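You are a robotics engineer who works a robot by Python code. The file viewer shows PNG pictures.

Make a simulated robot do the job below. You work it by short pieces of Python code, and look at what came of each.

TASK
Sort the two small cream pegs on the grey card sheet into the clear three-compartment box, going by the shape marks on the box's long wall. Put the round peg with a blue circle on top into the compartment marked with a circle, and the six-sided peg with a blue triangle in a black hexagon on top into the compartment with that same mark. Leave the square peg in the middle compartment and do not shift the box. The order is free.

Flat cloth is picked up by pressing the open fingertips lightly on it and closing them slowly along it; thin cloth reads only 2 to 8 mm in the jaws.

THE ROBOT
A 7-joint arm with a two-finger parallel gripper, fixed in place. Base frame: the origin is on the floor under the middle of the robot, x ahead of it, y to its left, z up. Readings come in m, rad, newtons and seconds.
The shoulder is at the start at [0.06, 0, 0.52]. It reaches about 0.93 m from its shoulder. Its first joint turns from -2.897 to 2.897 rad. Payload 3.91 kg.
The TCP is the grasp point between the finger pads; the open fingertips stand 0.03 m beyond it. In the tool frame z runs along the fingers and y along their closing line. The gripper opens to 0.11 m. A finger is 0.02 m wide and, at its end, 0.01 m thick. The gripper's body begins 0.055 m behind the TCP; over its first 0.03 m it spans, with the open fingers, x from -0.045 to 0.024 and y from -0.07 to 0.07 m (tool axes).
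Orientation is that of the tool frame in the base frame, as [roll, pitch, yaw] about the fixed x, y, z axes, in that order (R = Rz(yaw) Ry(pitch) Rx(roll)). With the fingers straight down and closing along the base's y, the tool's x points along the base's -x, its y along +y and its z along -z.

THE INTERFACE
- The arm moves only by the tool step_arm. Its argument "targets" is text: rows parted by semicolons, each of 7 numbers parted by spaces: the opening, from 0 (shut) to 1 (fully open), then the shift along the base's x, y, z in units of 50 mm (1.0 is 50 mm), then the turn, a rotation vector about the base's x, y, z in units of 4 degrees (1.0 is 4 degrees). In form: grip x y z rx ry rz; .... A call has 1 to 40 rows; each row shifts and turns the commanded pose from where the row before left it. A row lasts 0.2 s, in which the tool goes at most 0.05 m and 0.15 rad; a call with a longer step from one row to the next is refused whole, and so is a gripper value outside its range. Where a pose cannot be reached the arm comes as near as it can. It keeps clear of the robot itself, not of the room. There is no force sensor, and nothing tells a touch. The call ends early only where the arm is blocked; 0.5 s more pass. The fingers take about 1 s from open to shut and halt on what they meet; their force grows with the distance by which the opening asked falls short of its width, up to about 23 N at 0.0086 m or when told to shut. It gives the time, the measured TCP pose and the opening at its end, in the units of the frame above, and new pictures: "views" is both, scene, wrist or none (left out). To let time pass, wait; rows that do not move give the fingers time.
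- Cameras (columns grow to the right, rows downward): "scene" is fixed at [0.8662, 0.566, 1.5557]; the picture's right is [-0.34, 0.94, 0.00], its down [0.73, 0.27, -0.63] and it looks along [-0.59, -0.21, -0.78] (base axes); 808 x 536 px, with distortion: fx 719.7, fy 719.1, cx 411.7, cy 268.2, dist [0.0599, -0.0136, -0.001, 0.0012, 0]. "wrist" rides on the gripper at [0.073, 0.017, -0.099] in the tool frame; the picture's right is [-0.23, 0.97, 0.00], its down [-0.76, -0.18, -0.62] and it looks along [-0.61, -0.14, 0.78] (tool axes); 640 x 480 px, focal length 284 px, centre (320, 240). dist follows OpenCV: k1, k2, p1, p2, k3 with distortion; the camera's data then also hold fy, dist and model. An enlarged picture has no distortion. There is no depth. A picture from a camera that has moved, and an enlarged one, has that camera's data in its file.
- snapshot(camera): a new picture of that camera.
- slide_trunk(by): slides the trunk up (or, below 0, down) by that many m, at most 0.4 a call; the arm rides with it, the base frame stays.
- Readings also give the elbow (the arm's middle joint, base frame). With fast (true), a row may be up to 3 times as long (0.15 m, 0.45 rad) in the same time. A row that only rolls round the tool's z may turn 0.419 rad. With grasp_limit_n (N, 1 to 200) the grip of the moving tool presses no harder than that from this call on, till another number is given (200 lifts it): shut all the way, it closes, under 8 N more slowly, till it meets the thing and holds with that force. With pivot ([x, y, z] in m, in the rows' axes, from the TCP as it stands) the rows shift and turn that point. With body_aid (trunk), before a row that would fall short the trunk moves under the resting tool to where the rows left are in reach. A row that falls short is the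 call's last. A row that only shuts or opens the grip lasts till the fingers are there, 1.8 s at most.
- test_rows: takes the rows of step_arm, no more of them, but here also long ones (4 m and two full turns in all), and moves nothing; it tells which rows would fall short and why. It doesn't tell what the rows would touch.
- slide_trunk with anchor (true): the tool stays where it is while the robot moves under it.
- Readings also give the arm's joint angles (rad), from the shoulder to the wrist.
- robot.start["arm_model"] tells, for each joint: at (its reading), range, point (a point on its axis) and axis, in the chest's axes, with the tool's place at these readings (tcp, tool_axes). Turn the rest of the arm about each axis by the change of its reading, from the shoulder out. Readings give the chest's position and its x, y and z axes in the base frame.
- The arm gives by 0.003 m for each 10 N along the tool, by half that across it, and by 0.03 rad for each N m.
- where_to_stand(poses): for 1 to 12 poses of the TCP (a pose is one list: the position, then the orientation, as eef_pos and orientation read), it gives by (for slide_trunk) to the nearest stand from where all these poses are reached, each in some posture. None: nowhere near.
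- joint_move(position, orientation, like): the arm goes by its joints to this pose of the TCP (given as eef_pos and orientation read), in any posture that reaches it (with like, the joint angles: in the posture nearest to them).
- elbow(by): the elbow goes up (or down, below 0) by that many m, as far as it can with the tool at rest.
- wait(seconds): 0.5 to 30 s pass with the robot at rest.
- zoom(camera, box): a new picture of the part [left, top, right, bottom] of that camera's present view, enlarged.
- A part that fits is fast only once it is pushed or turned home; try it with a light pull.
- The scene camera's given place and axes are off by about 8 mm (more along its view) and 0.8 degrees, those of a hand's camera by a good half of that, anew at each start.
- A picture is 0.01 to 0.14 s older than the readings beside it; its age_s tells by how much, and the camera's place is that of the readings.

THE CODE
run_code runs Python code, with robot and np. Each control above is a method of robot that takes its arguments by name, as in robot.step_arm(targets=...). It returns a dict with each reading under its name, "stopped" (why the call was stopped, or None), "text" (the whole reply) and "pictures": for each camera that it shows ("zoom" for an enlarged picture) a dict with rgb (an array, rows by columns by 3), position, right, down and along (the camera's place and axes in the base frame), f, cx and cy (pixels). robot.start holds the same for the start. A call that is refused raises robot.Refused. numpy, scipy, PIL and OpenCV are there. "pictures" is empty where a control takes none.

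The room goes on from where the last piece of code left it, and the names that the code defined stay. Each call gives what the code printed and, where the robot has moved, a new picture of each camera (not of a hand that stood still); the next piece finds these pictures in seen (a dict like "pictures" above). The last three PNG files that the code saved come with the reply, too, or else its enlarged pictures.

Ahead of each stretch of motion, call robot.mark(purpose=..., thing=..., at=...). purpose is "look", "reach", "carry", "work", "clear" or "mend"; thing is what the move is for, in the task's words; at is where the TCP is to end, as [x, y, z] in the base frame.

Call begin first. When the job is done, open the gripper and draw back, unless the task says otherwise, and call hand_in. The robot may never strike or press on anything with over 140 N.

Request:
begin()

```text
The code runs in /workdir/runs/start0.
time_s: 0.0
eef_pos: [0.3378, -0.019, 0.8308]
orientation: [-3.141, 0.0, 3.141]
grip_width: 0.1102
joint angles: [-0.129, -0.209, -0.147, 1.466, -0.031, 1.883, -0.024]
elbow: [0.0187, -0.0126, 0.8931]
trunk travel left (down, up): [-0.075, 0.115]
chest position: [0.0001, 0.0005, 0.5198]
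chest axes: [[1.0, 0.0, -0.0004], [0.0, 1.0, -0.001], [0.0004, 0.001, 1.0]]
at 0 s; pictures: scene, wrist
```

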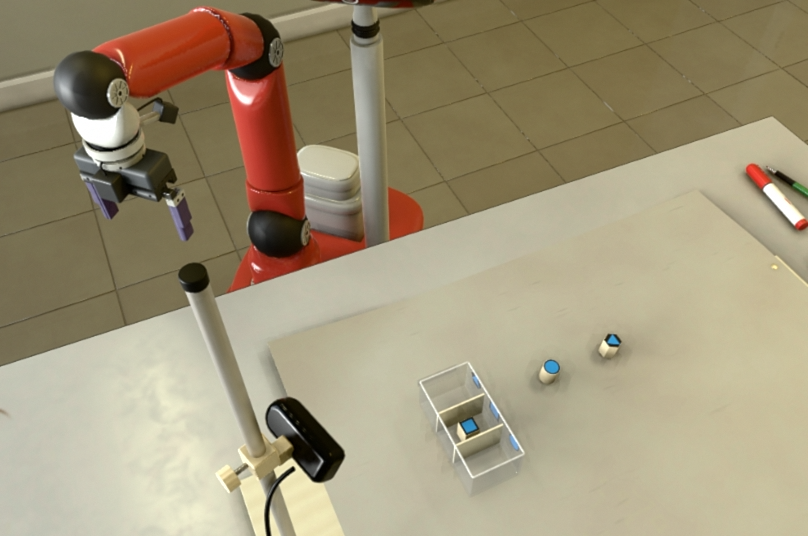

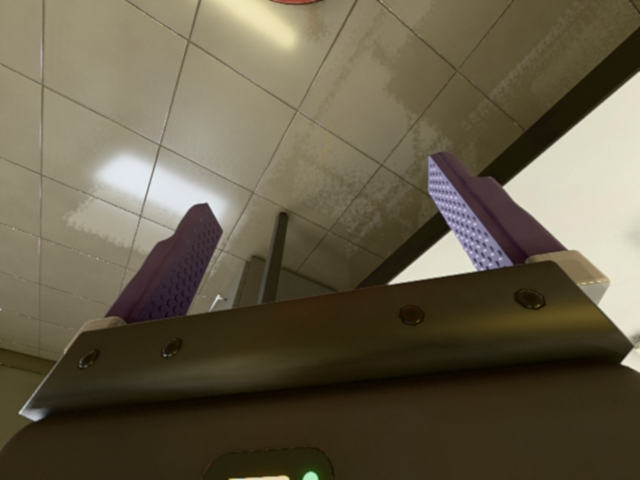

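```python
import numpy as np
from PIL import Image
print({k:v for k,v in robot.start.items() if k not in ('pictures','text')})
for k,p in robot.start['pictures'].items():
    print(k,{a:b for a,b in p.items() if a!='rgb'})
z1=robot.zoom(camera='scene',box=[400,345,550,505])
z2=robot.zoom(camera='scene',box=[520,315,640,400])
for z in (z1,z2):
    p=z['pictures']['zoom']; print({a:b for a,b in p.items() if a!='rgb'},p['rgb'].shape)
```

```text
{'stopped': None, 'time_s': 0.0, 'eef_pos': [0.3378, -0.019, 0.8308], 'orientation': [-3.141, 0.0, 3.141], 'grip_width': 0.1102, 'joint angles': [-0.129, -0.209, -0.147, 1.466, -0.031, 1.883, -0.024], 'elbow': [0.0187, -0.0126, 0.8931], 'trunk travel left (down, up)': [-0.075, 0.115], 'chest position': [0.0001, 0.0005, 0.5198], 'chest axes': [[1.0, 0.0, -0.0004], [0.0, 1.0, -0.001], [0.0004, 0.001, 1.0]], 'arm_model': {'at': [-0.12968, -0.20961, -0.14713, 1.46555, -0.03211, 1.88338, -0.02409], 'range': [[-2.86234, 2.86234], [-1.46608, 2.05949], [-2.56563, 2.56563], [0.03491, 2.56563], [-2.86234, 2.86234], [-2.00713, 2.00713], [-3.00197, 3.00197]], 'point': [[0.0599, -0.0003, -0.1673], [0.0598, -0.0005, 0.0002], [0.0366, -0.0036, 0.1101], [0.0196, -0.0117, 0.3743], [0.1131, -0.0153, 0.4444], [0.3366, -0.0208, 0.5168], [0.3366, -0.0207, 0.4468]], 'axis': [[0.0004, 0.001, -1.0], [-0.1293, 0.9916, 0.0009], [-0.2067, -0.0278, 0.978], [0.0144, 0.9994, 0.0315], [0.9512, -0.0234, 0.3078], [0.0243, 0.9997, 0.0009], [0.0004, 0.0009, -1.0]], 'slides': [False, False, False, False, False, False, False], 'tcp': [0.3367, -0.0206, 0.3118], 'tool_axes': [[-1.0, 0.0002, -0.0004], [0.0002, 1.0, 0.0009], [0.0004, 0.0009, -1.0]]}}
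scene {'position': array([0.8662, 0.566 , 1.5557]), 'right': array([-0.3419,  0.9397,  0.    ]), 'down': array([ 0.7323,  0.2665, -0.6267]), 'along': array([-0.5889, -0.2143, -0.7793]), 'f': 719.7, 'cx': 411.7, 'cy': 268.2, 'fy': 719.1, 'dist': array([ 0.0599, -0.0136, -0.001 ,  0.0012,  0.    ]), 'model': 'radial', 'age_s': 0.043}
wrist {'position': array([ 0.2643, -0.0012,  0.9296]), 'right': array([ 0.2279,  0.9737, -0.0032]), 'down': array([ 0.7623, -0.1764,  0.6227]), 'along': array([ 0.6057, -0.1444, -0.7825]), 'f': 284.0, 'cx': 320.0, 'cy': 240.0, 'age_s': 0.048}
{'position': array([0.8662, 0.566 , 1.5557]), 'right': array([-0.3419,  0.9397,  0.    ]), 'down': array([ 0.7323,  0.2665, -0.6267]), 'along': array([-0.5889, -0.2143, -0.7793]), 'f': 2435.8, 'cx': 190.5, 'cy': -259.4, 'age_s': 0.043} (539, 808, 3)
{'position': array([0.8662, 0.566 , 1.5557]), 'right': array([-0.3419,  0.9397,  0.    ]), 'down': array([ 0.7323,  0.2665, -0.6267]), 'along': array([-0.5889, -0.2143, -0.7793]), 'f': 4566.8, 'cx': -657.7, 'cy': -296.0, 'age_s': 0.043} (539, 808, 3)
at 0 s; pictures: 002_zoom.png, 003_zoom.png
```

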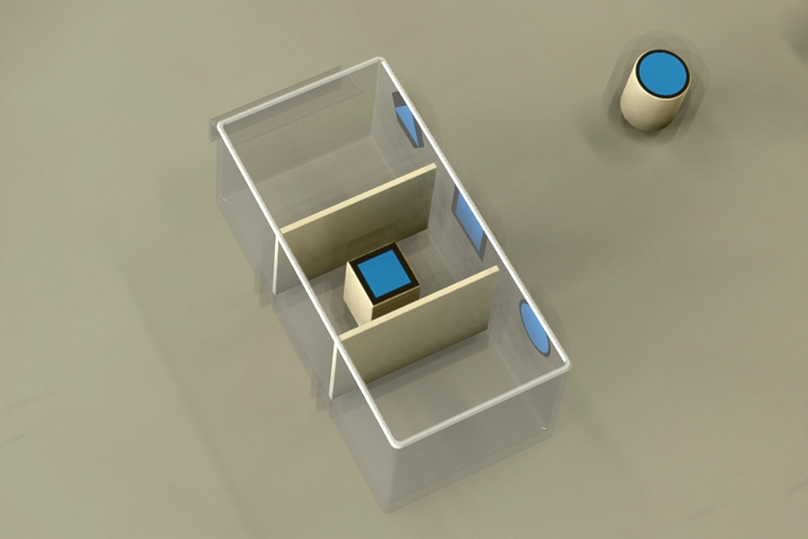

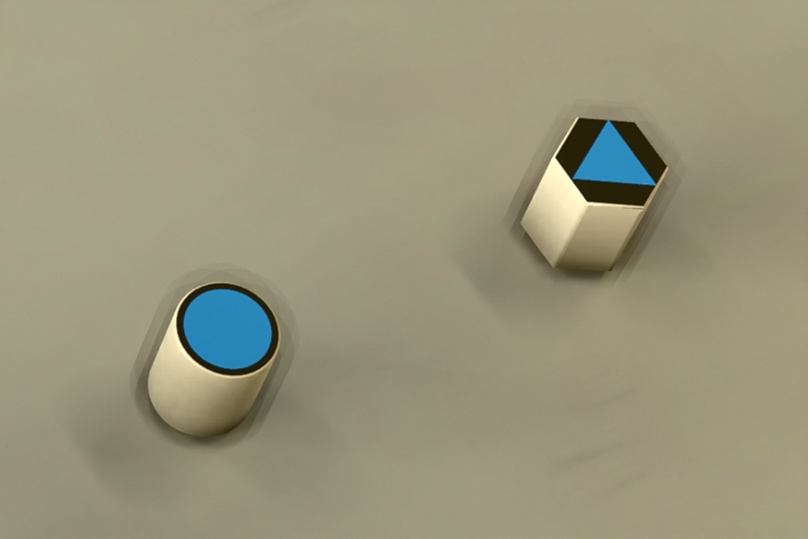

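```python
import cv2
S0=robot.start['pictures']['scene']; W0=robot.start['pictures']['wrist']
def ray(p,u,v):
    if 'dist' in p:
        K=np.array([[p['f'],0,p['cx']],[0,p.get('fy',p['f']),p['cy']],[0,0,1]])
        x,y=cv2.undistortPoints(np.array([[[u,v]]],float),K,np.array(p['dist']))[0,0]
    else:
        x=(u-p['cx'])/p['f']; y=(v-p['cy'])/p['f']
    d=np.array(p['right'])*x+np.array(p['down'])*y+np.array(p['along'])
    return np.array(p['position']),d/np.linalg.norm(d)
def onz(p,u,v,z):
    o,d=ray(p,u,v); return o+d*(z-o[2])/d[2]
def proj(p,P):
    q=np.array(P)-p['position']; c=np.array([q@p['right'],q@p['down'],q@p['along']])
    if 'dist' in p:
        K=np.array([[p['f'],0,p['cx']],[0,p.get('fy',p['f']),p['cy']],[0,0,1]])
        return cv2.projectPoints(c[None],np.zeros(3),np.zeros(3),K,np.array(p['dist']))[0].ravel()
    return np.array([p['cx']+p['f']*c[0]/c[2],p['cy']+p['f']*c[1]/c[2]])
Z1=z1['pictures']['zoom']; Z2=z2['pictures']['zoom']
Image.fromarray(W0['rgb']).resize((1280,960),Image.LANCZOS).save('w0.png')
Image.fromarray(S0['rgb']).resize((1616,1072),Image.LANCZOS).save('s0.png')
for z in (0.6,0.65,0.7,0.75,0.8):
    print(z,[onz(S0,*q,z).round(3) for q in [(0,366),(400,239),(772,118)]],[onz(W0,*q,z).round(3) for q in [(639,86),(385,286)]])
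```

```text
0.6 [array([ 0.536, -0.217,  0.6  ]), array([0.089, 0.261, 0.6  ]), array([-0.466,  0.85 ,  0.6  ])] [array([0.396, 0.305, 0.6  ]), array([0.642, 0.023, 0.6  ])]
0.65 [array([ 0.553, -0.176,  0.65 ]), array([0.13 , 0.277, 0.65 ]), array([-0.396,  0.835,  0.65 ])] [array([0.376, 0.259, 0.65 ]), array([0.584, 0.019, 0.65 ])]
0.7 [array([ 0.571, -0.135,  0.7  ]), array([0.17 , 0.293, 0.7  ]), array([-0.326,  0.82 ,  0.7  ])] [array([0.356, 0.212, 0.7  ]), array([0.527, 0.016, 0.7  ])]
0.75 [array([ 0.588, -0.094,  0.75 ]), array([0.211, 0.309, 0.75 ]), array([-0.257,  0.805,  0.75 ])] [array([0.336, 0.166, 0.75 ]), array([0.47 , 0.012, 0.75 ])]
0.8 [array([ 0.605, -0.053,  0.8  ]), array([0.252, 0.325, 0.8  ]), array([-0.187,  0.79 ,  0.8  ])] [array([0.316, 0.119, 0.8  ]), array([0.413, 0.008, 0.8  ])]
at 0 s; pictures: w0.png, s0.png
```

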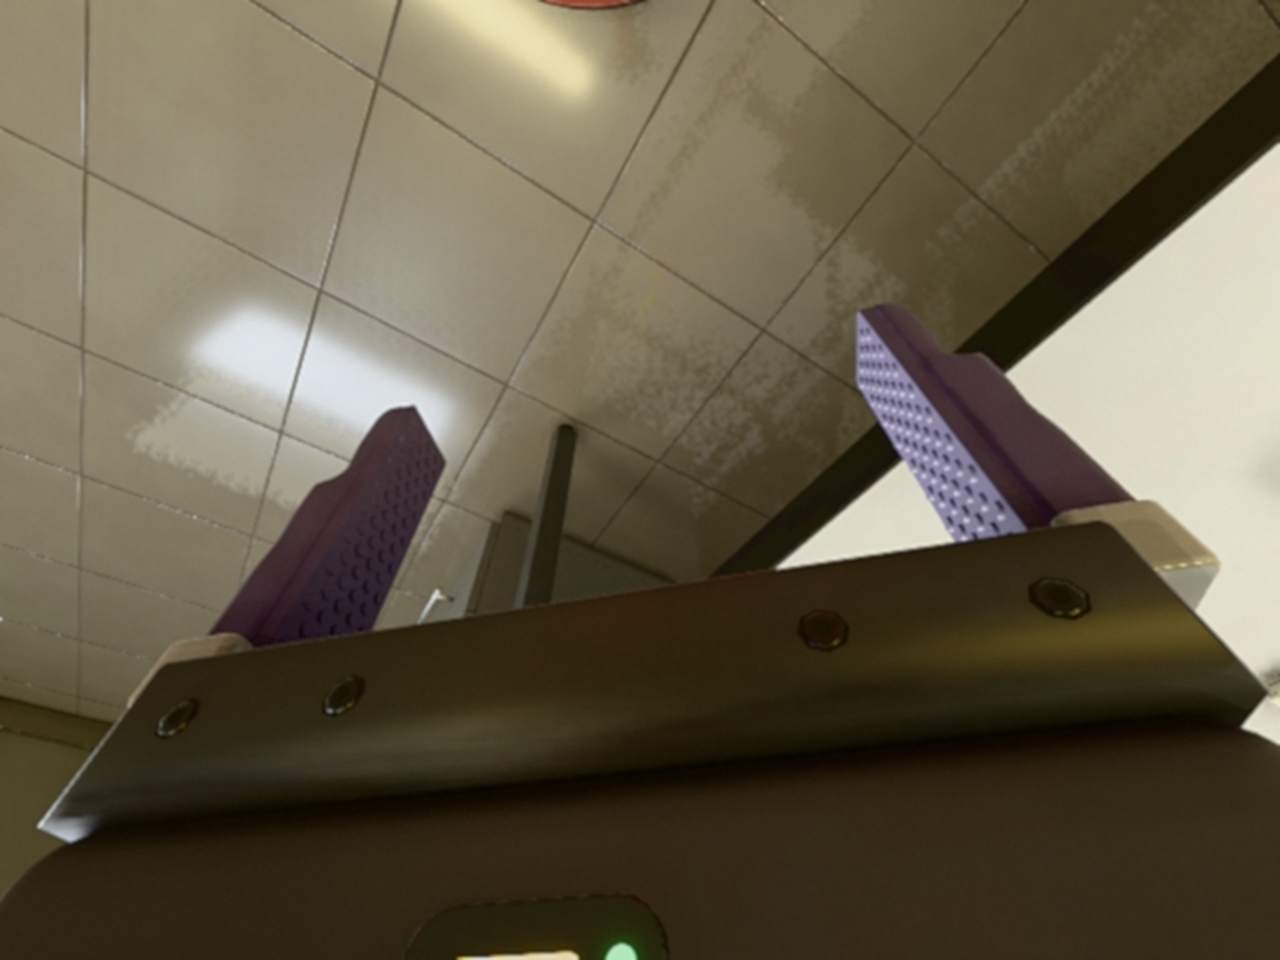

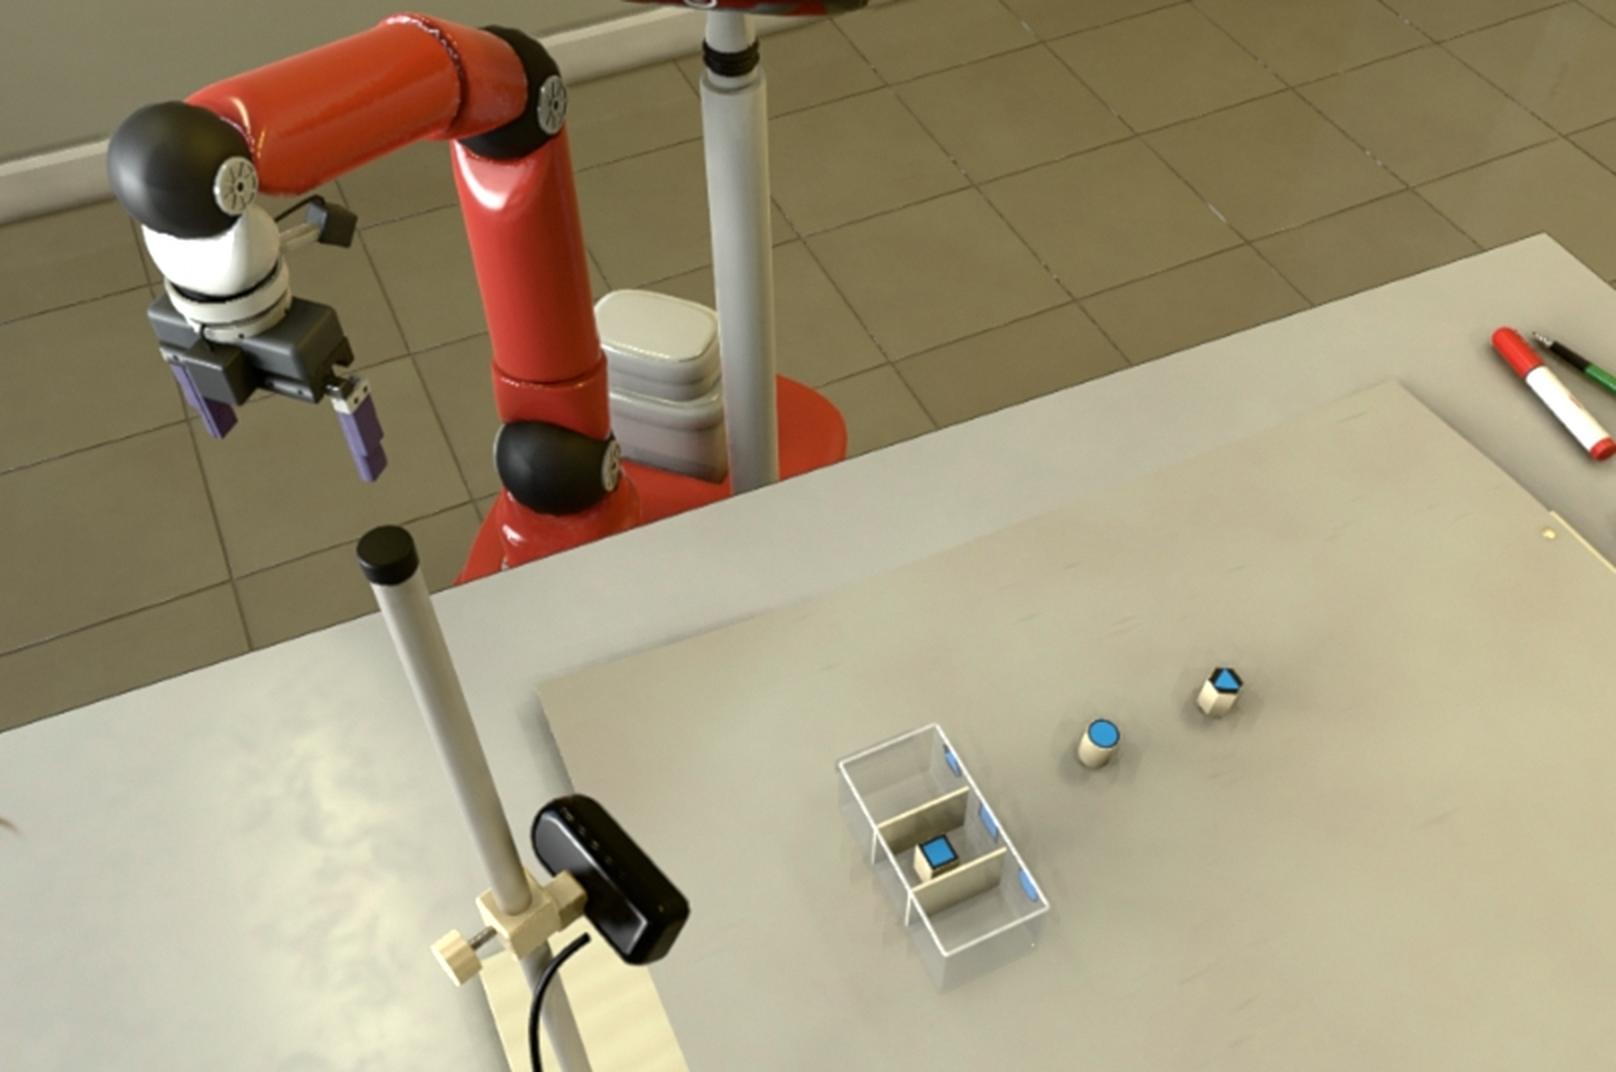

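```python
def plane(p,a,b):
    o,d1=ray(p,*a); _,d2=ray(p,*b); n=np.cross(d1,d2); n/=np.linalg.norm(n); return o,n
for z in np.arange(0.70,0.77,0.01):
    A=onz(S0,0,366.5,z);B=onz(S0,772,116.5,z); t=(B-A)/np.linalg.norm(B-A); n=np.array([t[1],-t[0],0])
    print(round(z,3),t.round(3),[round((onz(W0,*q,z)-A)@n,4) for q in [(639.5,71),(387.5,285),(505,185)]])
for zt in (0.72,0.735,0.75):
    print('zt',zt)
    # vertical edges of the box
    for top,bot in [((397,445),(391,508)),((569,366),(549,432)),((219,126),(217,198))]:
        Bt=onz(Z1,*bot,zt); o,d=ray(Z1,*top); s=((Bt-o)[:2]@d[:2])/(d[:2]@d[:2]); T=o+s*d
        print(Bt.round(4),T.round(4))
    for top,bot in [((587,203),(556,267)),((641,207),(611,271)),((554,158),(521,225))]:
        Bt=onz(Z2,*bot,zt); o,d=ray(Z2,*top); s=((Bt-o)[:2]@d[:2])/(d[:2]@d[:2]); T=o+s*d
        print('hex',Bt.round(4),T.round(4))
```

```text
0.7 [-0.687  0.727  0.   ] [np.float64(0.0716), np.float64(0.0726), np.float64(0.0718)]
0.71 [-0.687  0.727  0.   ] [np.float64(0.0546), np.float64(0.0556), np.float64(0.0548)]
0.72 [-0.687  0.727  0.   ] [np.float64(0.0377), np.float64(0.0386), np.float64(0.0378)]
0.73 [-0.687  0.727  0.   ] [np.float64(0.0207), np.float64(0.0215), np.float64(0.0209)]
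0.74 [-0.687  0.727  0.   ] [np.float64(0.0037), np.float64(0.0045), np.float64(0.0039)]
0.75 [-0.687  0.727  0.   ] [np.float64(-0.0132), np.float64(-0.0125), np.float64(-0.0131)]
0.76 [-0.687  0.727  0.   ] [np.float64(-0.0302), np.float64(-0.0295), np.float64(-0.0301)]
0.77 [-0.687  0.727  0.   ] [np.float64(-0.0472), np.float64(-0.0465), np.float64(-0.047)]
zt 0.72
[0.5357 0.5207 0.72  ] [0.5359 0.5192 0.7744]
[0.4896 0.5657 0.72  ] [0.4896 0.5661 0.7758]
[0.4422 0.4225 0.72  ] [0.4421 0.4227 0.7747]
hex [0.2911 0.6326 0.72  ] [0.2912 0.6337 0.746 ]
hex [0.288  0.6439 0.72  ] [0.2881 0.6446 0.7458]
hex [0.2831 0.6236 0.72  ] [0.2833 0.6251 0.7472]
zt 0.735
[0.5416 0.5215 0.735 ] [0.5418 0.52   0.7884]
[0.4964 0.5657 0.735 ] [0.4964 0.5661 0.7898]
[0.4498 0.4251 0.735 ] [0.4497 0.4253 0.7887]
hex [0.3014 0.6314 0.735 ] [0.3015 0.6325 0.7606]
hex [0.2984 0.6425 0.735 ] [0.2985 0.6431 0.7603]
hex [0.2936 0.6226 0.735 ] [0.2937 0.624  0.7618]
zt 0.75
[0.5475 0.5223 0.75  ] [0.5477 0.5209 0.8024]
[0.5031 0.5657 0.75  ] [0.5031 0.5661 0.8038]
[0.4574 0.4276 0.75  ] [0.4573 0.4279 0.8028]
hex [0.3117 0.6302 0.75  ] [0.3118 0.6313 0.7751]
hex [0.3088 0.6411 0.75  ] [0.3089 0.6417 0.7749]
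hex [0.3041 0.6215 0.75  ] [0.3042 0.623  0.7763]
at 0 s; pictures: none, as the robot has not moved
```

```python
zt=0.744
box=[onz(Z1,*q,zt+0.053) for q in [(219,126),(381,60),(569,366),(397,445)]]
print('box',np.round(box,4))
for a in range(4): 
    d=box[(a+1)%4]-box[a]; print(np.linalg.norm(d).round(4),np.degrees(np.arctan2(d[1],d[0])).round(1))
print('div',[onz(Z1,*q,zt+0.05).round(4) for q in [(281,233),(434,166),(341,338),(497,268)]])
print('round',onz(Z2,228,329,zt+0.026).round(4), [onz(Z2,*q,zt+0.026).round(4) for q in [(176,326),(280,332)]])
hx=np.array([onz(Z2,*q,zt+0.026) for q in [(578,118),(634,122),(667,166),(644,207),(587,203),(554,158)]]); print(hx.round(4),hx.mean(0).round(4))
for a in range(6):
    d=hx[(a+1)%6]-hx[a]; print(np.linalg.norm(d).round(4),np.degrees(np.arctan2(d[1],d[0])).round(1))
print('stand plate',[onz(S0,*q,0.755).round(3) for q in [(240,484),(255,536),(345,536),(324,484)]])
print('pole at table',[onz(S0,*q,0.755).round(3) for q in [(287,536),(297,565),(307,595)]])
for z in (0.9,1.0,1.05,1.1,1.15,1.2): print(z,'poletop',onz(S0,194,277,z).round(3),'clamp',onz(S0,262,455,z).round(3),'webcam',onz(S0,290,400,z).round(3),onz(S0,343,455,z).round(3))
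z3=robot.zoom(camera='scene',box=[150,240,400,536])
z4=robot.zoom(camera='scene',box=[455,360,535,465])
```

```text
box [[0.4542 0.4268 0.797 ]
 [0.4086 0.4728 0.797 ]
 [0.4998 0.5661 0.797 ]
 [0.5454 0.5205 0.797 ]]
0.0647 134.8
0.1305 45.6
0.0645 -45.0
0.1308 -134.2
div [array([0.4849, 0.4605, 0.794 ]), array([0.4418, 0.5027, 0.794 ]), array([0.5148, 0.4918, 0.794 ]), array([0.4721, 0.5341, 0.794 ])]
round [0.3621 0.57   0.77  ] [array([0.365 , 0.5601, 0.77  ]), array([0.3593, 0.5799, 0.77  ])]
[[0.2883 0.6263 0.77  ]
 [0.2853 0.6373 0.77  ]
 [0.2937 0.6455 0.77  ]
 [0.3052 0.6428 0.77  ]
 [0.3082 0.6317 0.77  ]
 [0.2997 0.6234 0.77  ]] [0.2967 0.6345 0.77  ]
0.0114 105.0
0.0118 44.2
0.0118 -13.2
0.0114 -74.8
0.0119 -135.7
0.0118 166.1
stand plate [array([0.626, 0.27 , 0.755]), array([0.672, 0.313, 0.755]), array([0.639, 0.406, 0.755]), array([0.594, 0.36 , 0.755])]
pole at table [array([0.661, 0.346, 0.755]), array([0.684, 0.37 , 0.755]), array([0.707, 0.393, 0.755])]
0.9 poletop [0.469 0.154 0.9  ] clamp [0.637 0.329 0.9  ] webcam [0.575 0.328 0.9  ] [0.611 0.403 0.9  ]
1.0 poletop [0.529 0.217 1.   ] clamp [0.672 0.365 1.   ] webcam [0.619 0.365 1.   ] [0.65  0.427 1.   ]
1.05 poletop [0.56  0.249 1.05 ] clamp [0.69  0.383 1.05 ] webcam [0.641 0.383 1.05 ] [0.669 0.44  1.05 ]
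1.1 poletop [0.59 0.28 1.1 ] clamp [0.707 0.401 1.1  ] webcam [0.664 0.401 1.1  ] [0.689 0.452 1.1  ]
1.15 poletop [0.62  0.311 1.15 ] clamp [0.724 0.419 1.15 ] webcam [0.686 0.419 1.15 ] [0.708 0.465 1.15 ]
1.2 poletop [0.651 0.343 1.2  ] clamp [0.742 0.438 1.2  ] webcam [0.708 0.437 1.2  ] [0.728 0.477 1.2  ]
at 0 s; pictures: 004_zoom.png, 005_zoom.png
```

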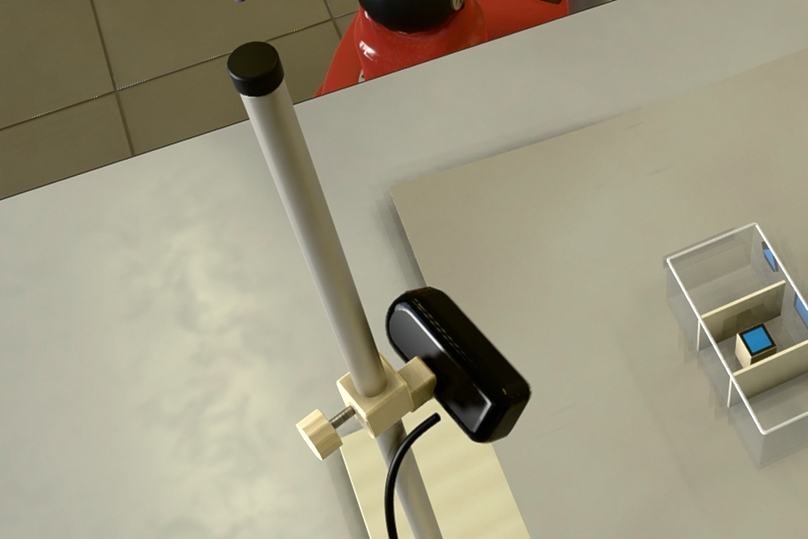

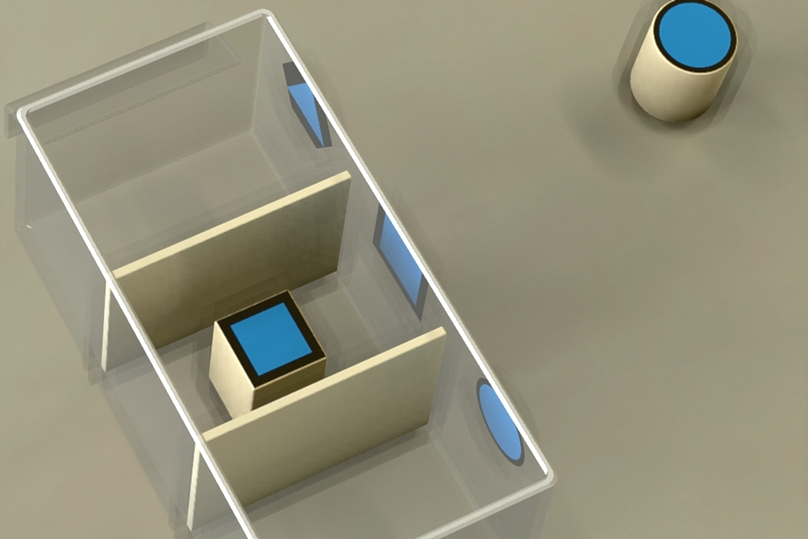

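```python
from scipy.spatial.transform import Rotation as Rot
zw=robot.zoom(camera='wrist',box=[400,130,640,310]); ZW=zw['pictures']['zoom']
zw2=robot.zoom(camera='wrist',box=[50,180,290,360]); ZW2=zw2['pictures']['zoom']
zs=robot.zoom(camera='scene',box=[60,130,220,250]); ZS=zs['pictures']['zoom']
for p in (ZW,ZW2,ZS): print({a:b for a,b in p.items() if a!='rgb'},p['rgb'].shape)
```

```text
{'position': array([ 0.2643, -0.0012,  0.9296]), 'right': array([ 0.2279,  0.9737, -0.0032]), 'down': array([ 0.7623, -0.1764,  0.6227]), 'along': array([ 0.6057, -0.1444, -0.7825]), 'f': 757.3, 'cx': -213.3, 'cy': 293.3, 'age_s': 0.048} (480, 640, 3)
{'position': array([ 0.2643, -0.0012,  0.9296]), 'right': array([ 0.2279,  0.9737, -0.0032]), 'down': array([ 0.7623, -0.1764,  0.6227]), 'along': array([ 0.6057, -0.1444, -0.7825]), 'f': 757.3, 'cx': 720.0, 'cy': 160.0, 'age_s': 0.048} (480, 640, 3)
{'position': array([0.8662, 0.566 , 1.5557]), 'right': array([-0.3419,  0.9397,  0.    ]), 'down': array([ 0.7323,  0.2665, -0.6267]), 'along': array([-0.5889, -0.2143, -0.7793]), 'f': 3241.7, 'cx': 1616.1, 'cy': 618.9, 'age_s': 0.043} (539, 808, 3)
at 0 s; pictures: 006_zoom.png, 007_zoom.png, 008_zoom.png
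```

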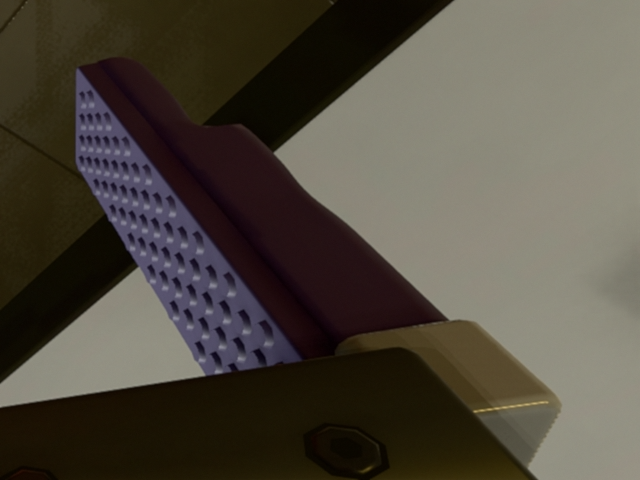

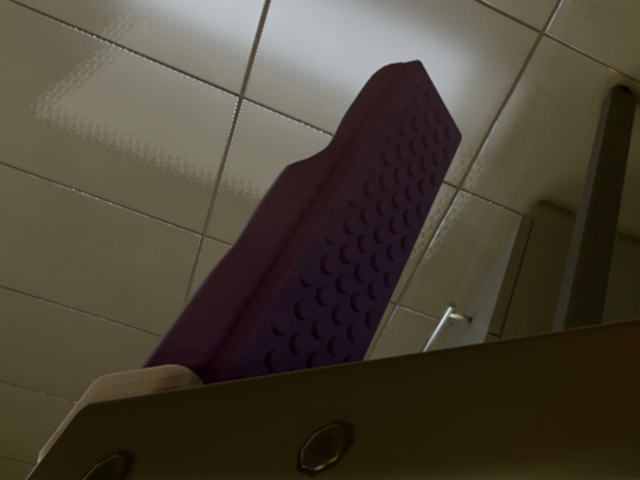

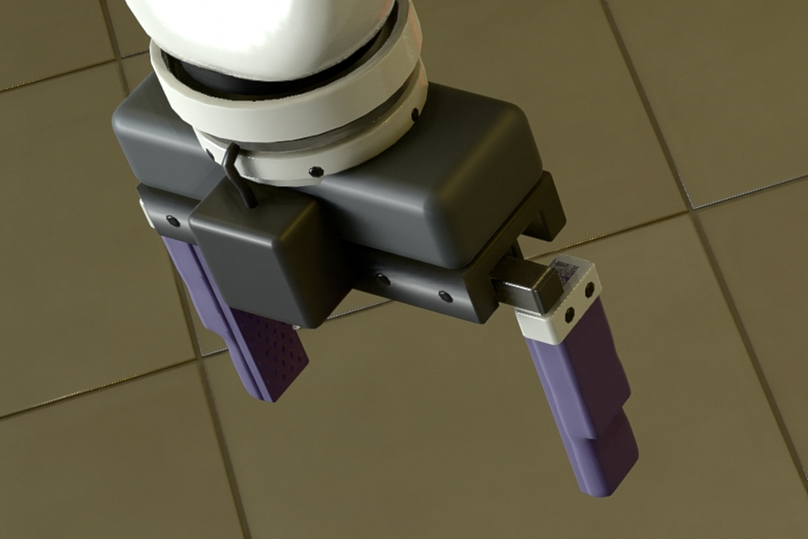

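```python
def pose(r): return np.array(r['eef_pos']),Rot.from_euler('xyz',r['orientation']).as_matrix()
P0,R0=pose(robot.start)
def ontool(p,u,v,P,R,axis,val):
    o,d=ray(p,u,v); o=R.T@(o-P); d=R.T@d; return o+d*(val-o[axis])/d[axis]
print('inner face y=.055',[ (ontool(ZW,*q,P0,R0,1,0.055)*1000).round(1) for q in [(79,68),(77,163),(302,360),(205,375)]])
print('inner face y=-.055',[ (ontool(ZW2,*q,P0,R0,1,-0.055)*1000).round(1) for q in [(419,61),(462,138),(365,360)]])
for q in [(79,68),(100,59),(135,62),(160,85),(192,123),(240,125),(275,153),(305,190),(340,217),(447,320),(470,321),(558,402),(302,360)]:
    print(q,(ontool(ZW,*q,P0,R0,0,0.01)*1000).round(1))
for q in [(419,61),(385,65),(360,92),(330,145),(288,165),(235,243),(145,365),(100,377)]:
    print(q,(ontool(ZW2,*q,P0,R0,0,0.01)*1000).round(1))
for t in [(-.01,-.055,.03),(.01,-.055,.03),(-.01,.055,.03),(-.01,.065,.03),(.01,.065,.03)]:
    print(t,proj(ZS,P0+R0@np.array(t)).round(1))
for t in [(-.01,-.055,.03),(.01,-.055,.03)]: print(t,proj(ZW2,P0+R0@np.array(t)).round(1))
for t in [(-.01,.055,.03),(.01,.055,.03)]: print(t,proj(ZW,P0+R0@np.array(t)).round(1))
```

```text
inner face y=.055 [array([12.4, 55. , 28.1]), array([-7.1, 55. , 28.9]), array([ 12.2,  55. , -44.8]), array([ -7.4,  55. , -27.6])]
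inner face y=-.055 [array([ 14. , -55. ,  24.8]), array([ -4.7, -55. ,  24.8]), array([ -5.2, -55. , -29.5])]
(79, 68) [10.  56.4 33. ]
(100, 59) [10.  60.7 34.8]
(135, 62) [10.  65.3 30.7]
(160, 85) [10.  65.8 20.6]
(192, 123) [10.  65.4  6.7]
(240, 125) [10.  70.8  3.5]
(275, 153) [10.  71.4 -5.3]
(305, 190) [ 10.   70.5 -14.8]
(340, 217) [ 10.   71.2 -21.4]
(447, 320) [ 10.   71.2 -40.5]
(470, 321) [ 10.   72.9 -41.1]
(558, 402) [ 10.   72.9 -52.1]
(302, 360) [ 10.   56.3 -42.8]
(419, 61) [ 10.  -59.8  33. ]
(385, 65) [ 10.  -67.9  34.5]
(360, 92) [ 10.  -69.7  25.1]
(330, 145) [ 10.  -68.3   7.6]
(288, 165) [ 10.  -74.7   3.8]
(235, 243) [ 10.  -74.2 -15.6]
(145, 365) [ 10.  -74.7 -38. ]
(100, 377) [ 10.  -81.  -38.9]
(-0.01, -0.055, 0.03) [282.  376.3]
(0.01, -0.055, 0.03) [318.4 333.5]
(-0.01, 0.055, 0.03) [583.5 465.3]
(-0.01, 0.065, 0.03) [611.6 473.6]
(0.01, 0.065, 0.03) [645.  428.6]
(-0.01, -0.055, 0.03) [479.1 142.6]
(0.01, -0.055, 0.03) [436.6  64.1]
(-0.01, 0.055, 0.03) [ 75.3 173.5]
(0.01, 0.055, 0.03) [75.7 76.4]
at 0 s; pictures: none, as the robot has not moved
```

```python
def Rtool(yaw_deg,lean_deg):
    # yaw: heading of the lean (box long axis); fingers lean away from robot
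    return (Rot.from_euler('z',yaw_deg,degrees=True)*Rot.from_euler('y',-lean_deg,degrees=True)).as_matrix()@np.diag([-1.,1,-1])
def pz(P,R): return list(map(float,P))+list(map(float,Rot.from_matrix(R).as_euler('xyz')))
print(Rtool(45,20).round(3))
tips={'round':(0.353,0.568,0.762),'hex':(0.288,0.632,0.762),'near':(0.445,0.468,0.764),'far':(0.507,0.531,0.764),'far_up':(0.493,0.517,0.825),'near_up':(0.43,0.455,0.825)}
for lean in (0,10,14,17,20,24):
    R=Rtool(45,lean); out=[]
    for k,t in tips.items():
        P=np.array(t)-0.03*R[:,2]; w=P-0.205*R[:,2]
        r=robot.where_to_stand(poses=[pz(P,R)])
        out.append((k,round(np.linalg.norm(w-[0.06,0,0.635]),3),r.get('by')))
    print(lean,out)
print(r)
```

```text
[[-0.664 -0.707  0.242]
 [-0.664  0.707  0.242]
 [-0.342 -0.    -0.94 ]]
0 [('round', np.float64(0.735), None), ('hex', np.float64(0.763), None), ('near', np.float64(0.707), None), ('far', np.float64(0.784), None), ('far_up', np.float64(0.797), None), ('near_up', np.float64(0.724), None)]
10 [('round', np.float64(0.699), None), ('hex', np.float64(0.729), None), ('near', np.float64(0.671), 0.1), ('far', np.float64(0.746), None), ('far_up', np.float64(0.761), None), ('near_up', np.float64(0.69), None)]
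14 [('round', np.float64(0.684), None), ('hex', np.float64(0.715), None), ('near', np.float64(0.655), 0.1), ('far', np.float64(0.731), None), ('far_up', np.float64(0.746), None), ('near_up', np.float64(0.675), 0.1)]
17 [('round', np.float64(0.673), 0.1), ('hex', np.float64(0.704), None), ('near', np.float64(0.644), 0.1), ('far', np.float64(0.719), None), ('far_up', np.float64(0.734), None), ('near_up', np.float64(0.664), 0.1)]
20 [('round', np.float64(0.662), 0.1), ('hex', np.float64(0.694), None), ('near', np.float64(0.632), 0.1), ('far', np.float64(0.707), None), ('far_up', np.float64(0.723), None), ('near_up', np.float64(0.652), 0.1)]
24 [('round', np.float64(0.647), 0.1), ('hex', np.float64(0.679), 0.1), ('near', np.float64(0.616), 0.1), ('far', np.float64(0.691), None), ('far_up', np.float64(0.707), None), ('near_up', np.float64(0.637), 0.1)]
{'stopped': None, 'text': 'by: 0.1', 'by': 0.1, 'pictures': {}}
at 0 s; pictures: scene, wrist
```

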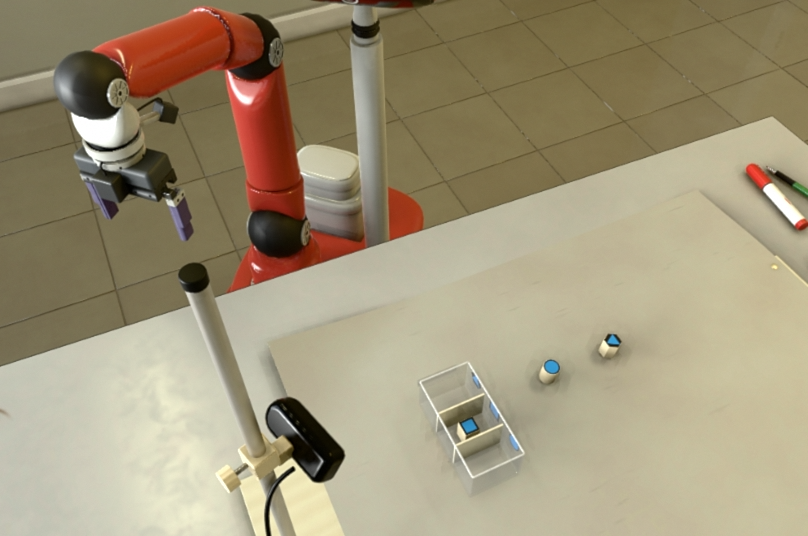

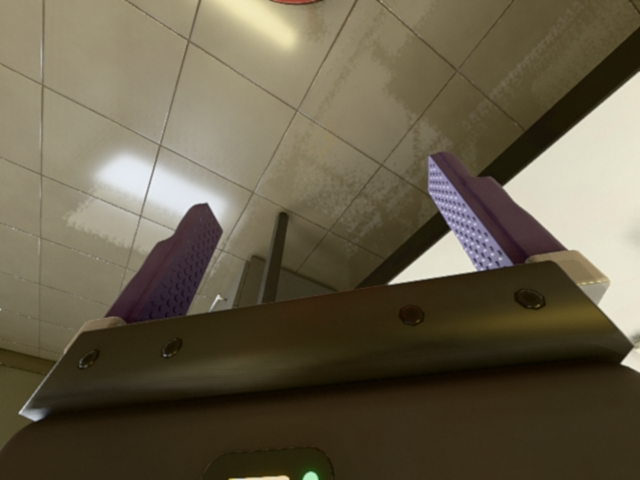

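```python
robot.mark(purpose='reach',thing='round peg',at=[0.346,0.561,0.79])
r=robot.slide_trunk(by=0.115); print(r['text'])
cur=r
def rows_to(P,R,wps):
    # wps: list of (grip,P,R) absolute
    out=[]
    for g,Pn,Rn in wps:
        d=(np.array(Pn)-P)/0.05; rv=np.degrees(Rot.from_matrix(Rn@R.T).as_rotvec())/4
        out.append('%.4f '%g+' '.join('%.4f'%x for x in list(d)+list(rv))); P=np.array(Pn); R=Rn
    return '; '.join(out)
P,R=pose(cur)
for lean in (17,20,24,28,32):
    Rn=Rtool(45,lean)
    for k in ('hex','far','far_up'):
        Pn=np.array(tips[k])-0.03*Rn[:,2]
        t=robot.test_rows(targets=rows_to(P,R,[(0.4,[0.33,0.35,0.92],Rn),(0.4,Pn,Rn)]))
        print(lean,k,round(np.linalg.norm(Pn-0.205*Rn[:,2]-[0.06,0,0.635]),3),t['text'])
```

```text
time_s: 1.9
eef_pos: [0.3369, -0.0194, 0.946]
orientation: [-3.141, 0.0, 3.141]
grip_width: 0.1102
joint angles: [-0.136, -0.211, -0.152, 1.468, -0.035, 1.881, -0.023]
elbow: [0.0201, -0.011, 1.0105]
trunk travel left (down, up): [-0.19, 0.0]
chest position: [-0.0008, 0.0008, 0.6342]
chest axes: [[1.0, 0.0, -0.0004], [0.0, 1.0, -0.001], [0.0004, 0.001, 1.0]]
17 hex 0.704 every row is in reach
17 far 0.719 every row is in reach
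17 far_up 0.734 would fall short: row 2 (row 2: the arm is stretched; short by 0.018 m and 0.0 rad; no clear posture reaches the last pose from here; it does with the tool turned by [0.506, -0.017, 0.105] rad about the base axes; with body_aid the robot looks for a place from which the rows are in reach)
20 hex 0.694 every row is in reach
20 far 0.707 every row is in reach
20 far_up 0.723 every row is in reach
24 hex 0.679 every row is in reach
24 far 0.691 every row is in reach
24 far_up 0.707 every row is in reach
28 hex 0.664 every row is in reach
28 far 0.674 every row is in reach
28 far_up 0.69 every row is in reach
32 hex 0.65 every row is in reach
32 far 0.658 every row is in reach
32 far_up 0.674 every row is in reach
at 2 s; pictures: scene, wrist
```

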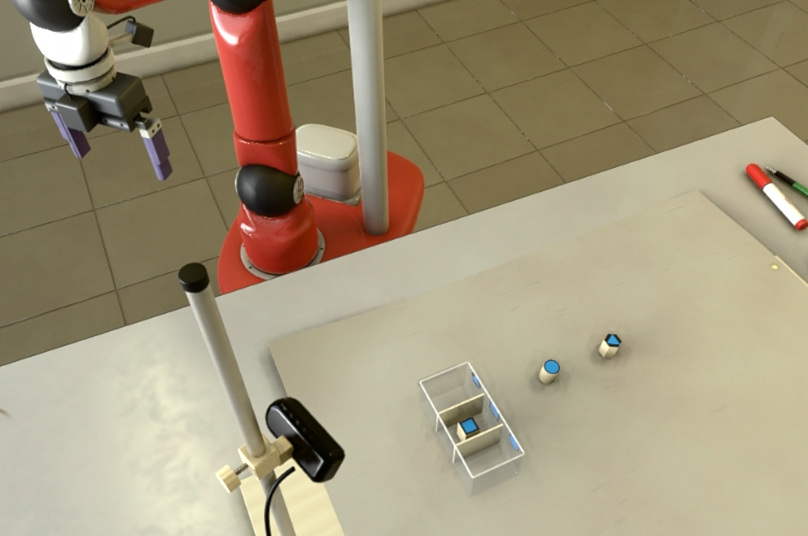

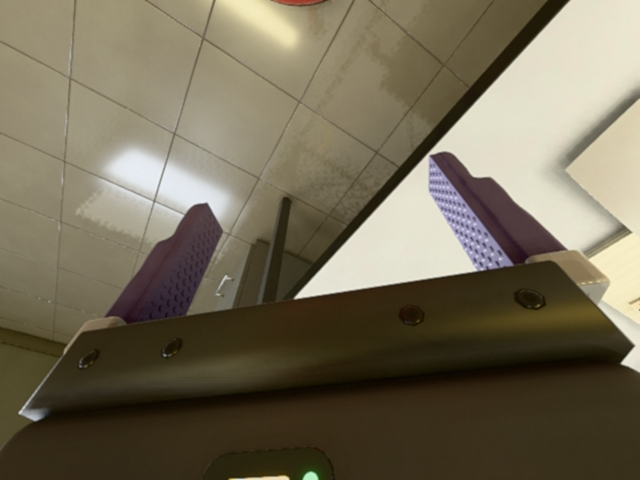

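```python
P1,R1=pose(cur); W1=seen['wrist']; S1=seen['scene']
ZS1=robot.zoom(camera='scene',box=[45,90,185,190])['pictures']['zoom']
ZW1=robot.zoom(camera='wrist',box=[480,80,640,200])['pictures']['zoom']
ZS1b=robot.zoom(camera='scene',box=[220,300,355,390])['pictures']['zoom']
for p in (ZS1,ZW1,ZS1b): print({a:b for a,b in p.items() if a!='rgb'},p['rgb'].shape)
for t in [(-.01,-.055,.03),(.01,-.055,.03),(-.01,.055,.03),(-.01,.065,.03),(.01,.065,.03)]:
    print(t,proj(ZS1,P1+R1@np.array(t)).round(1))
```

```text
{'position': array([0.8662, 0.566 , 1.5557]), 'right': array([-0.3419,  0.9397,  0.    ]), 'down': array([ 0.7323,  0.2665, -0.6267]), 'along': array([-0.5889, -0.2143, -0.7793]), 'f': 3890.5, 'cx': 1989.7, 'cy': 954.9, 'age_s': 0.036} (539, 808, 3)
{'position': array([ 0.2644, -0.0017,  1.0443]), 'right': array([ 0.227 ,  0.9739, -0.0033]), 'down': array([ 0.763 , -0.1757,  0.6221]), 'along': array([ 0.6053, -0.1438, -0.783 ]), 'f': 1136.0, 'cx': -640.0, 'cy': 640.0, 'age_s': 0.041} (480, 640, 3)
{'position': array([0.8662, 0.566 , 1.5557]), 'right': array([-0.3419,  0.9397,  0.    ]), 'down': array([ 0.7323,  0.2665, -0.6267]), 'along': array([-0.5889, -0.2143, -0.7793]), 'f': 4311.5, 'cx': 1146.1, 'cy': -190.5, 'age_s': 0.036} (539, 808, 3)
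(-0.01, -0.055, 0.03) [236.7 334.7]
(0.01, -0.055, 0.03) [286.3 282.6]
(-0.01, 0.055, 0.03) [629.7 443.4]
(-0.01, 0.065, 0.03) [666.5 453.5]
(0.01, 0.065, 0.03) [712.  398.5]
at 2 s; pictures: 063_zoom.png, 064_zoom.png, 065_zoom.png
```

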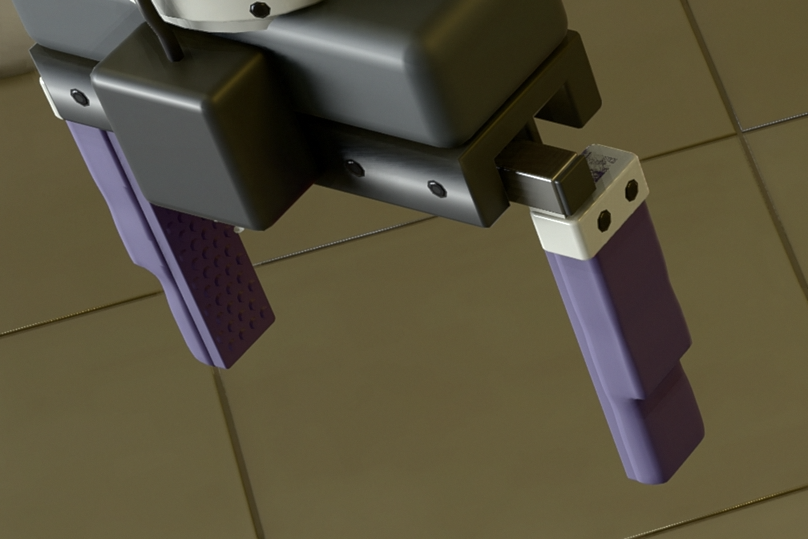

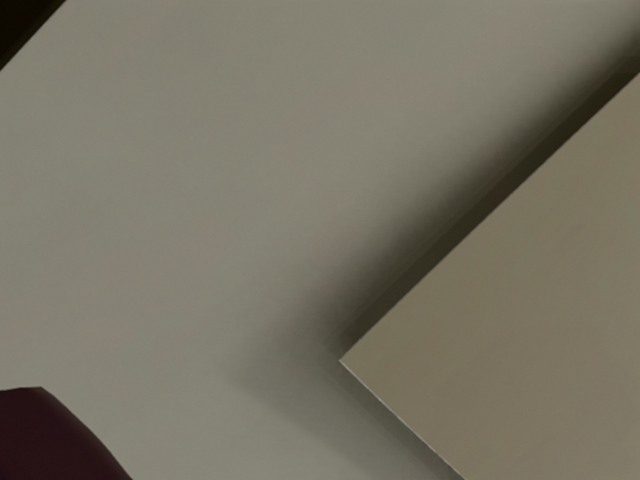

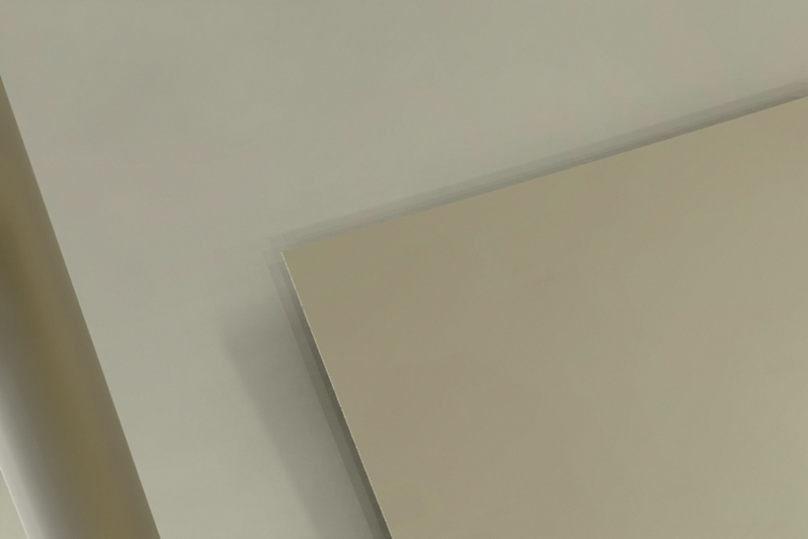

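```python
def tri(obs):
    A=np.zeros((3,3));b=np.zeros(3)
    for p,q in obs:
        o,d=ray(p,*q); M=np.eye(3)-np.outer(d,d); A+=M; b+=M@o
    X=np.linalg.solve(A,b); return X,[ (proj(p,X)-q).round(1) for p,q in obs]
print(tri([(ZW1,(340,360)),(ZS1b,(282,251))]))
Ct=R0.T@(W0['position']-P0); Rc=R0.T@np.array([W0['right'],W0['down'],W0['along']]).T
print(Ct,Rc.T)
def wcam(P,R):
    M=R@Rc; return dict(position=P+R@Ct,right=M[:,0],down=M[:,1],along=M[:,2],f=284.,cx=320.,cy=240.)
bx=np.array(box)+[-0.007,0,0.008]
for Pw in ([0.335,0.38,0.94],[0.335,0.43,0.93],[0.335,0.48,0.90],[0.33,0.545,0.835]):
    Rn=Rtool(45,20); c=wcam(np.array(Pw),Rn)
    print(Pw,'reach',np.linalg.norm(np.array(Pw)-0.205*Rn[:,2]-[0.06,0,0.635]).round(3),[proj(c,b).round() for b in bx],proj(c,(0.355,0.57,0.778)).round(),proj(c,(0.29,0.634,0.778)).round())
print([proj(c,np.array(Pw)+Rn@np.array(t)).round() for t in [(.01,-.035,.03),(.01,-.025,.03),(.01,.025,.03),(.01,.035,.03)]])
```

```text
(array([0.44754795, 0.21595069, 0.76592002]), [array([-8.4,  6.3]), array([ 9.2, -4. ])])
[ 0.07351054  0.01769788 -0.09881051] [[-0.22732289  0.97383662  0.00262285]
 [-0.76240441 -0.1763172  -0.62259561]
 [-0.60578547 -0.14357723  0.78258523]]
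[0.335, 0.38, 0.94] reach 0.638 [array([290., 190.]), array([351., 178.]), array([364., 242.]), array([319., 250.])] [442. 163.] [531. 144.]
[0.335, 0.43, 0.93] reach 0.658 [array([243., 182.]), array([310., 167.]), array([335., 239.]), array([288., 248.])] [414. 152.] [511. 131.]
[0.335, 0.48, 0.9] reach 0.667 [array([179., 188.]), array([256., 172.]), array([303., 251.]), array([250., 261.])] [384. 154.] [496. 128.]
[0.33, 0.545, 0.835] reach 0.669 [array([ 34., 242.]), array([133., 222.]), array([242., 300.]), array([179., 310.])] [325. 189.] [473. 158.]
[array([249., 197.]), array([268., 193.]), array([365., 172.]), array([386., 168.])]
at 2 s; pictures: none, as the robot has not moved
```

```python
from scipy.spatial.transform import Slerp
from scipy.interpolate import PchipInterpolator
def path(P,R,g,keys,n,ease=True):
    # keys: list of (grip,P,R); smooth curve through them, n rows
    Ps=np.array([P]+[k[1] for k in keys],float); Rs=Rot.from_matrix([R]+[k[2] for k in keys]); gs=[g]+[k[0] for k in keys]
    seg=np.linalg.norm(np.diff(Ps,axis=0),axis=1)+1e-4; s=np.r_[0,np.cumsum(seg)]/seg.sum()
    f=PchipInterpolator(s,Ps); sl=Slerp(s,Rs)
    t=np.arange(1,n+1)/n
    if ease: t=0.45*t+0.55*(3*t**2-2*t**3)
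    t=np.clip(t,0,1)
    return [(float(np.interp(u,s,gs)),f(u),sl(u).as_matrix()) for u in t]
cmd=[P1.copy(),R1.copy(),1.0]
def go(wps,test=True,**kw):
    global cur
    rows=rows_to(cmd[0],cmd[1],wps)
    if test:
        t=robot.test_rows(targets=rows)
        if 'every row' not in t['text']: print('NOT MOVED:',t['text']); return None
    r=robot.step_arm(targets=rows,**kw); cur=r
    cmd[0]=np.array(wps[-1][1]);cmd[1]=wps[-1][2];cmd[2]=wps[-1][0]
    P,R=pose(r); print(r['text']); print('err mm',((P-cmd[0])*1000).round(1),'deg',np.degrees(Rot.from_matrix(R@cmd[1].T).as_rotvec()).round(2))
    return r
robot.mark(purpose='reach',thing='round peg',at=[0.346,0.561,0.80])
r=go(path(*cmd,[(0.42,[0.335,0.45,0.925],Rtool(45,20))],14),views='both')
```

```text
time_s: 6.2
eef_pos: [0.3355, 0.45, 0.9238]
orientation: [-3.139, 0.348, -2.356]
grip_width: 0.0457
joint angles: [-0.71, 0.298, 0.525, 1.012, -0.283, 1.539, 0.367]
elbow: [0.1537, 0.1077, 0.9823]
joints allow a turn about the tool's z of: [2.618, -3.491]
trunk travel left (down, up): [-0.19, 0.0]
chest position: [0.0004, 0.0011, 0.6342]
chest axes: [[1.0, 0.0, -0.001], [0.0, 1.0, -0.0032], [0.001, 0.0032, 1.0]]
err mm [ 0.5 -0.  -1.2] deg [-0.14 -0.06 -0.04]
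at 6 s; pictures: scene, wrist
```

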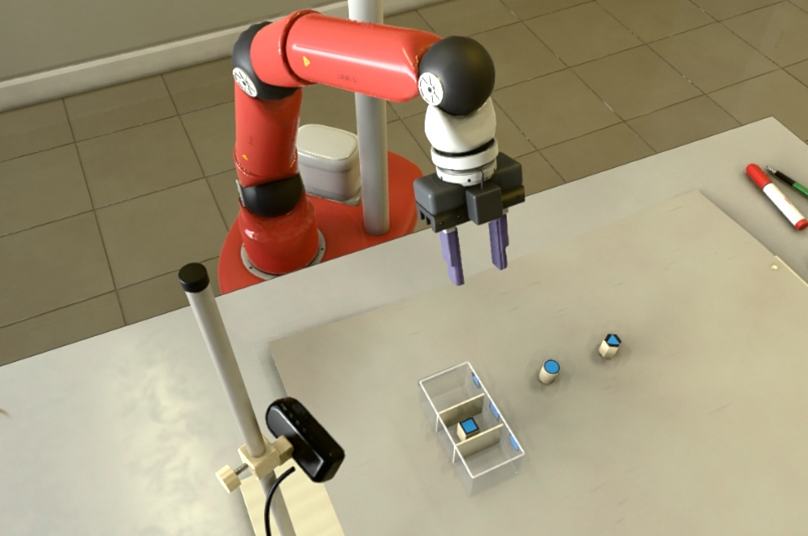

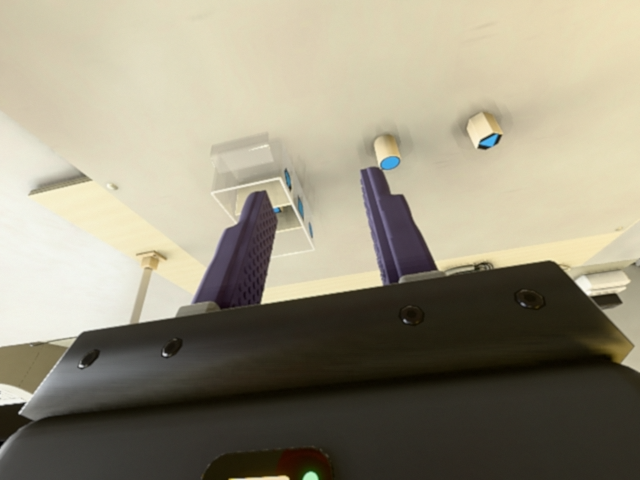

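```python
P2,R2=pose(cur); W2=seen['wrist']; g2=cur['grip_width']
def zm(cam,box): return robot.zoom(camera=cam,box=box)['pictures']['zoom']
W2a=zm('wrist',[170,120,360,262])
W2b=zm('wrist',[350,90,520,217])
S2a=zm('scene',[410,200,545,290])
for p in (W2a,W2b,S2a): print({a:b for a,b in p.items() if a!='rgb'},p['rgb'].shape)
```

```text
{'position': array([0.2513, 0.3906, 0.9924]), 'right': array([-0.5378,  0.8396,  0.0765]), 'down': array([0.4807, 0.2307, 0.846 ]), 'along': array([ 0.6927,  0.4918, -0.5277]), 'f': 956.6, 'cx': 505.3, 'cy': 405.1, 'age_s': 0.022} (480, 640, 3)
{'position': array([0.2513, 0.3906, 0.9924]), 'right': array([-0.5378,  0.8396,  0.0765]), 'down': array([0.4807, 0.2307, 0.846 ]), 'along': array([ 0.6927,  0.4918, -0.5277]), 'f': 1069.1, 'cx': -112.9, 'cy': 565.6, 'age_s': 0.022} (480, 640, 3)
{'position': array([0.8662, 0.566 , 1.5557]), 'right': array([-0.3419,  0.9397,  0.    ]), 'down': array([ 0.7323,  0.2665, -0.6267]), 'along': array([-0.5889, -0.2143, -0.7793]), 'f': 4307.6, 'cx': 11.0, 'cy': 408.0, 'age_s': 0.05} (539, 808, 3)
at 6 s; pictures: 069_zoom.png, 070_zoom.png, 071_zoom.png
```

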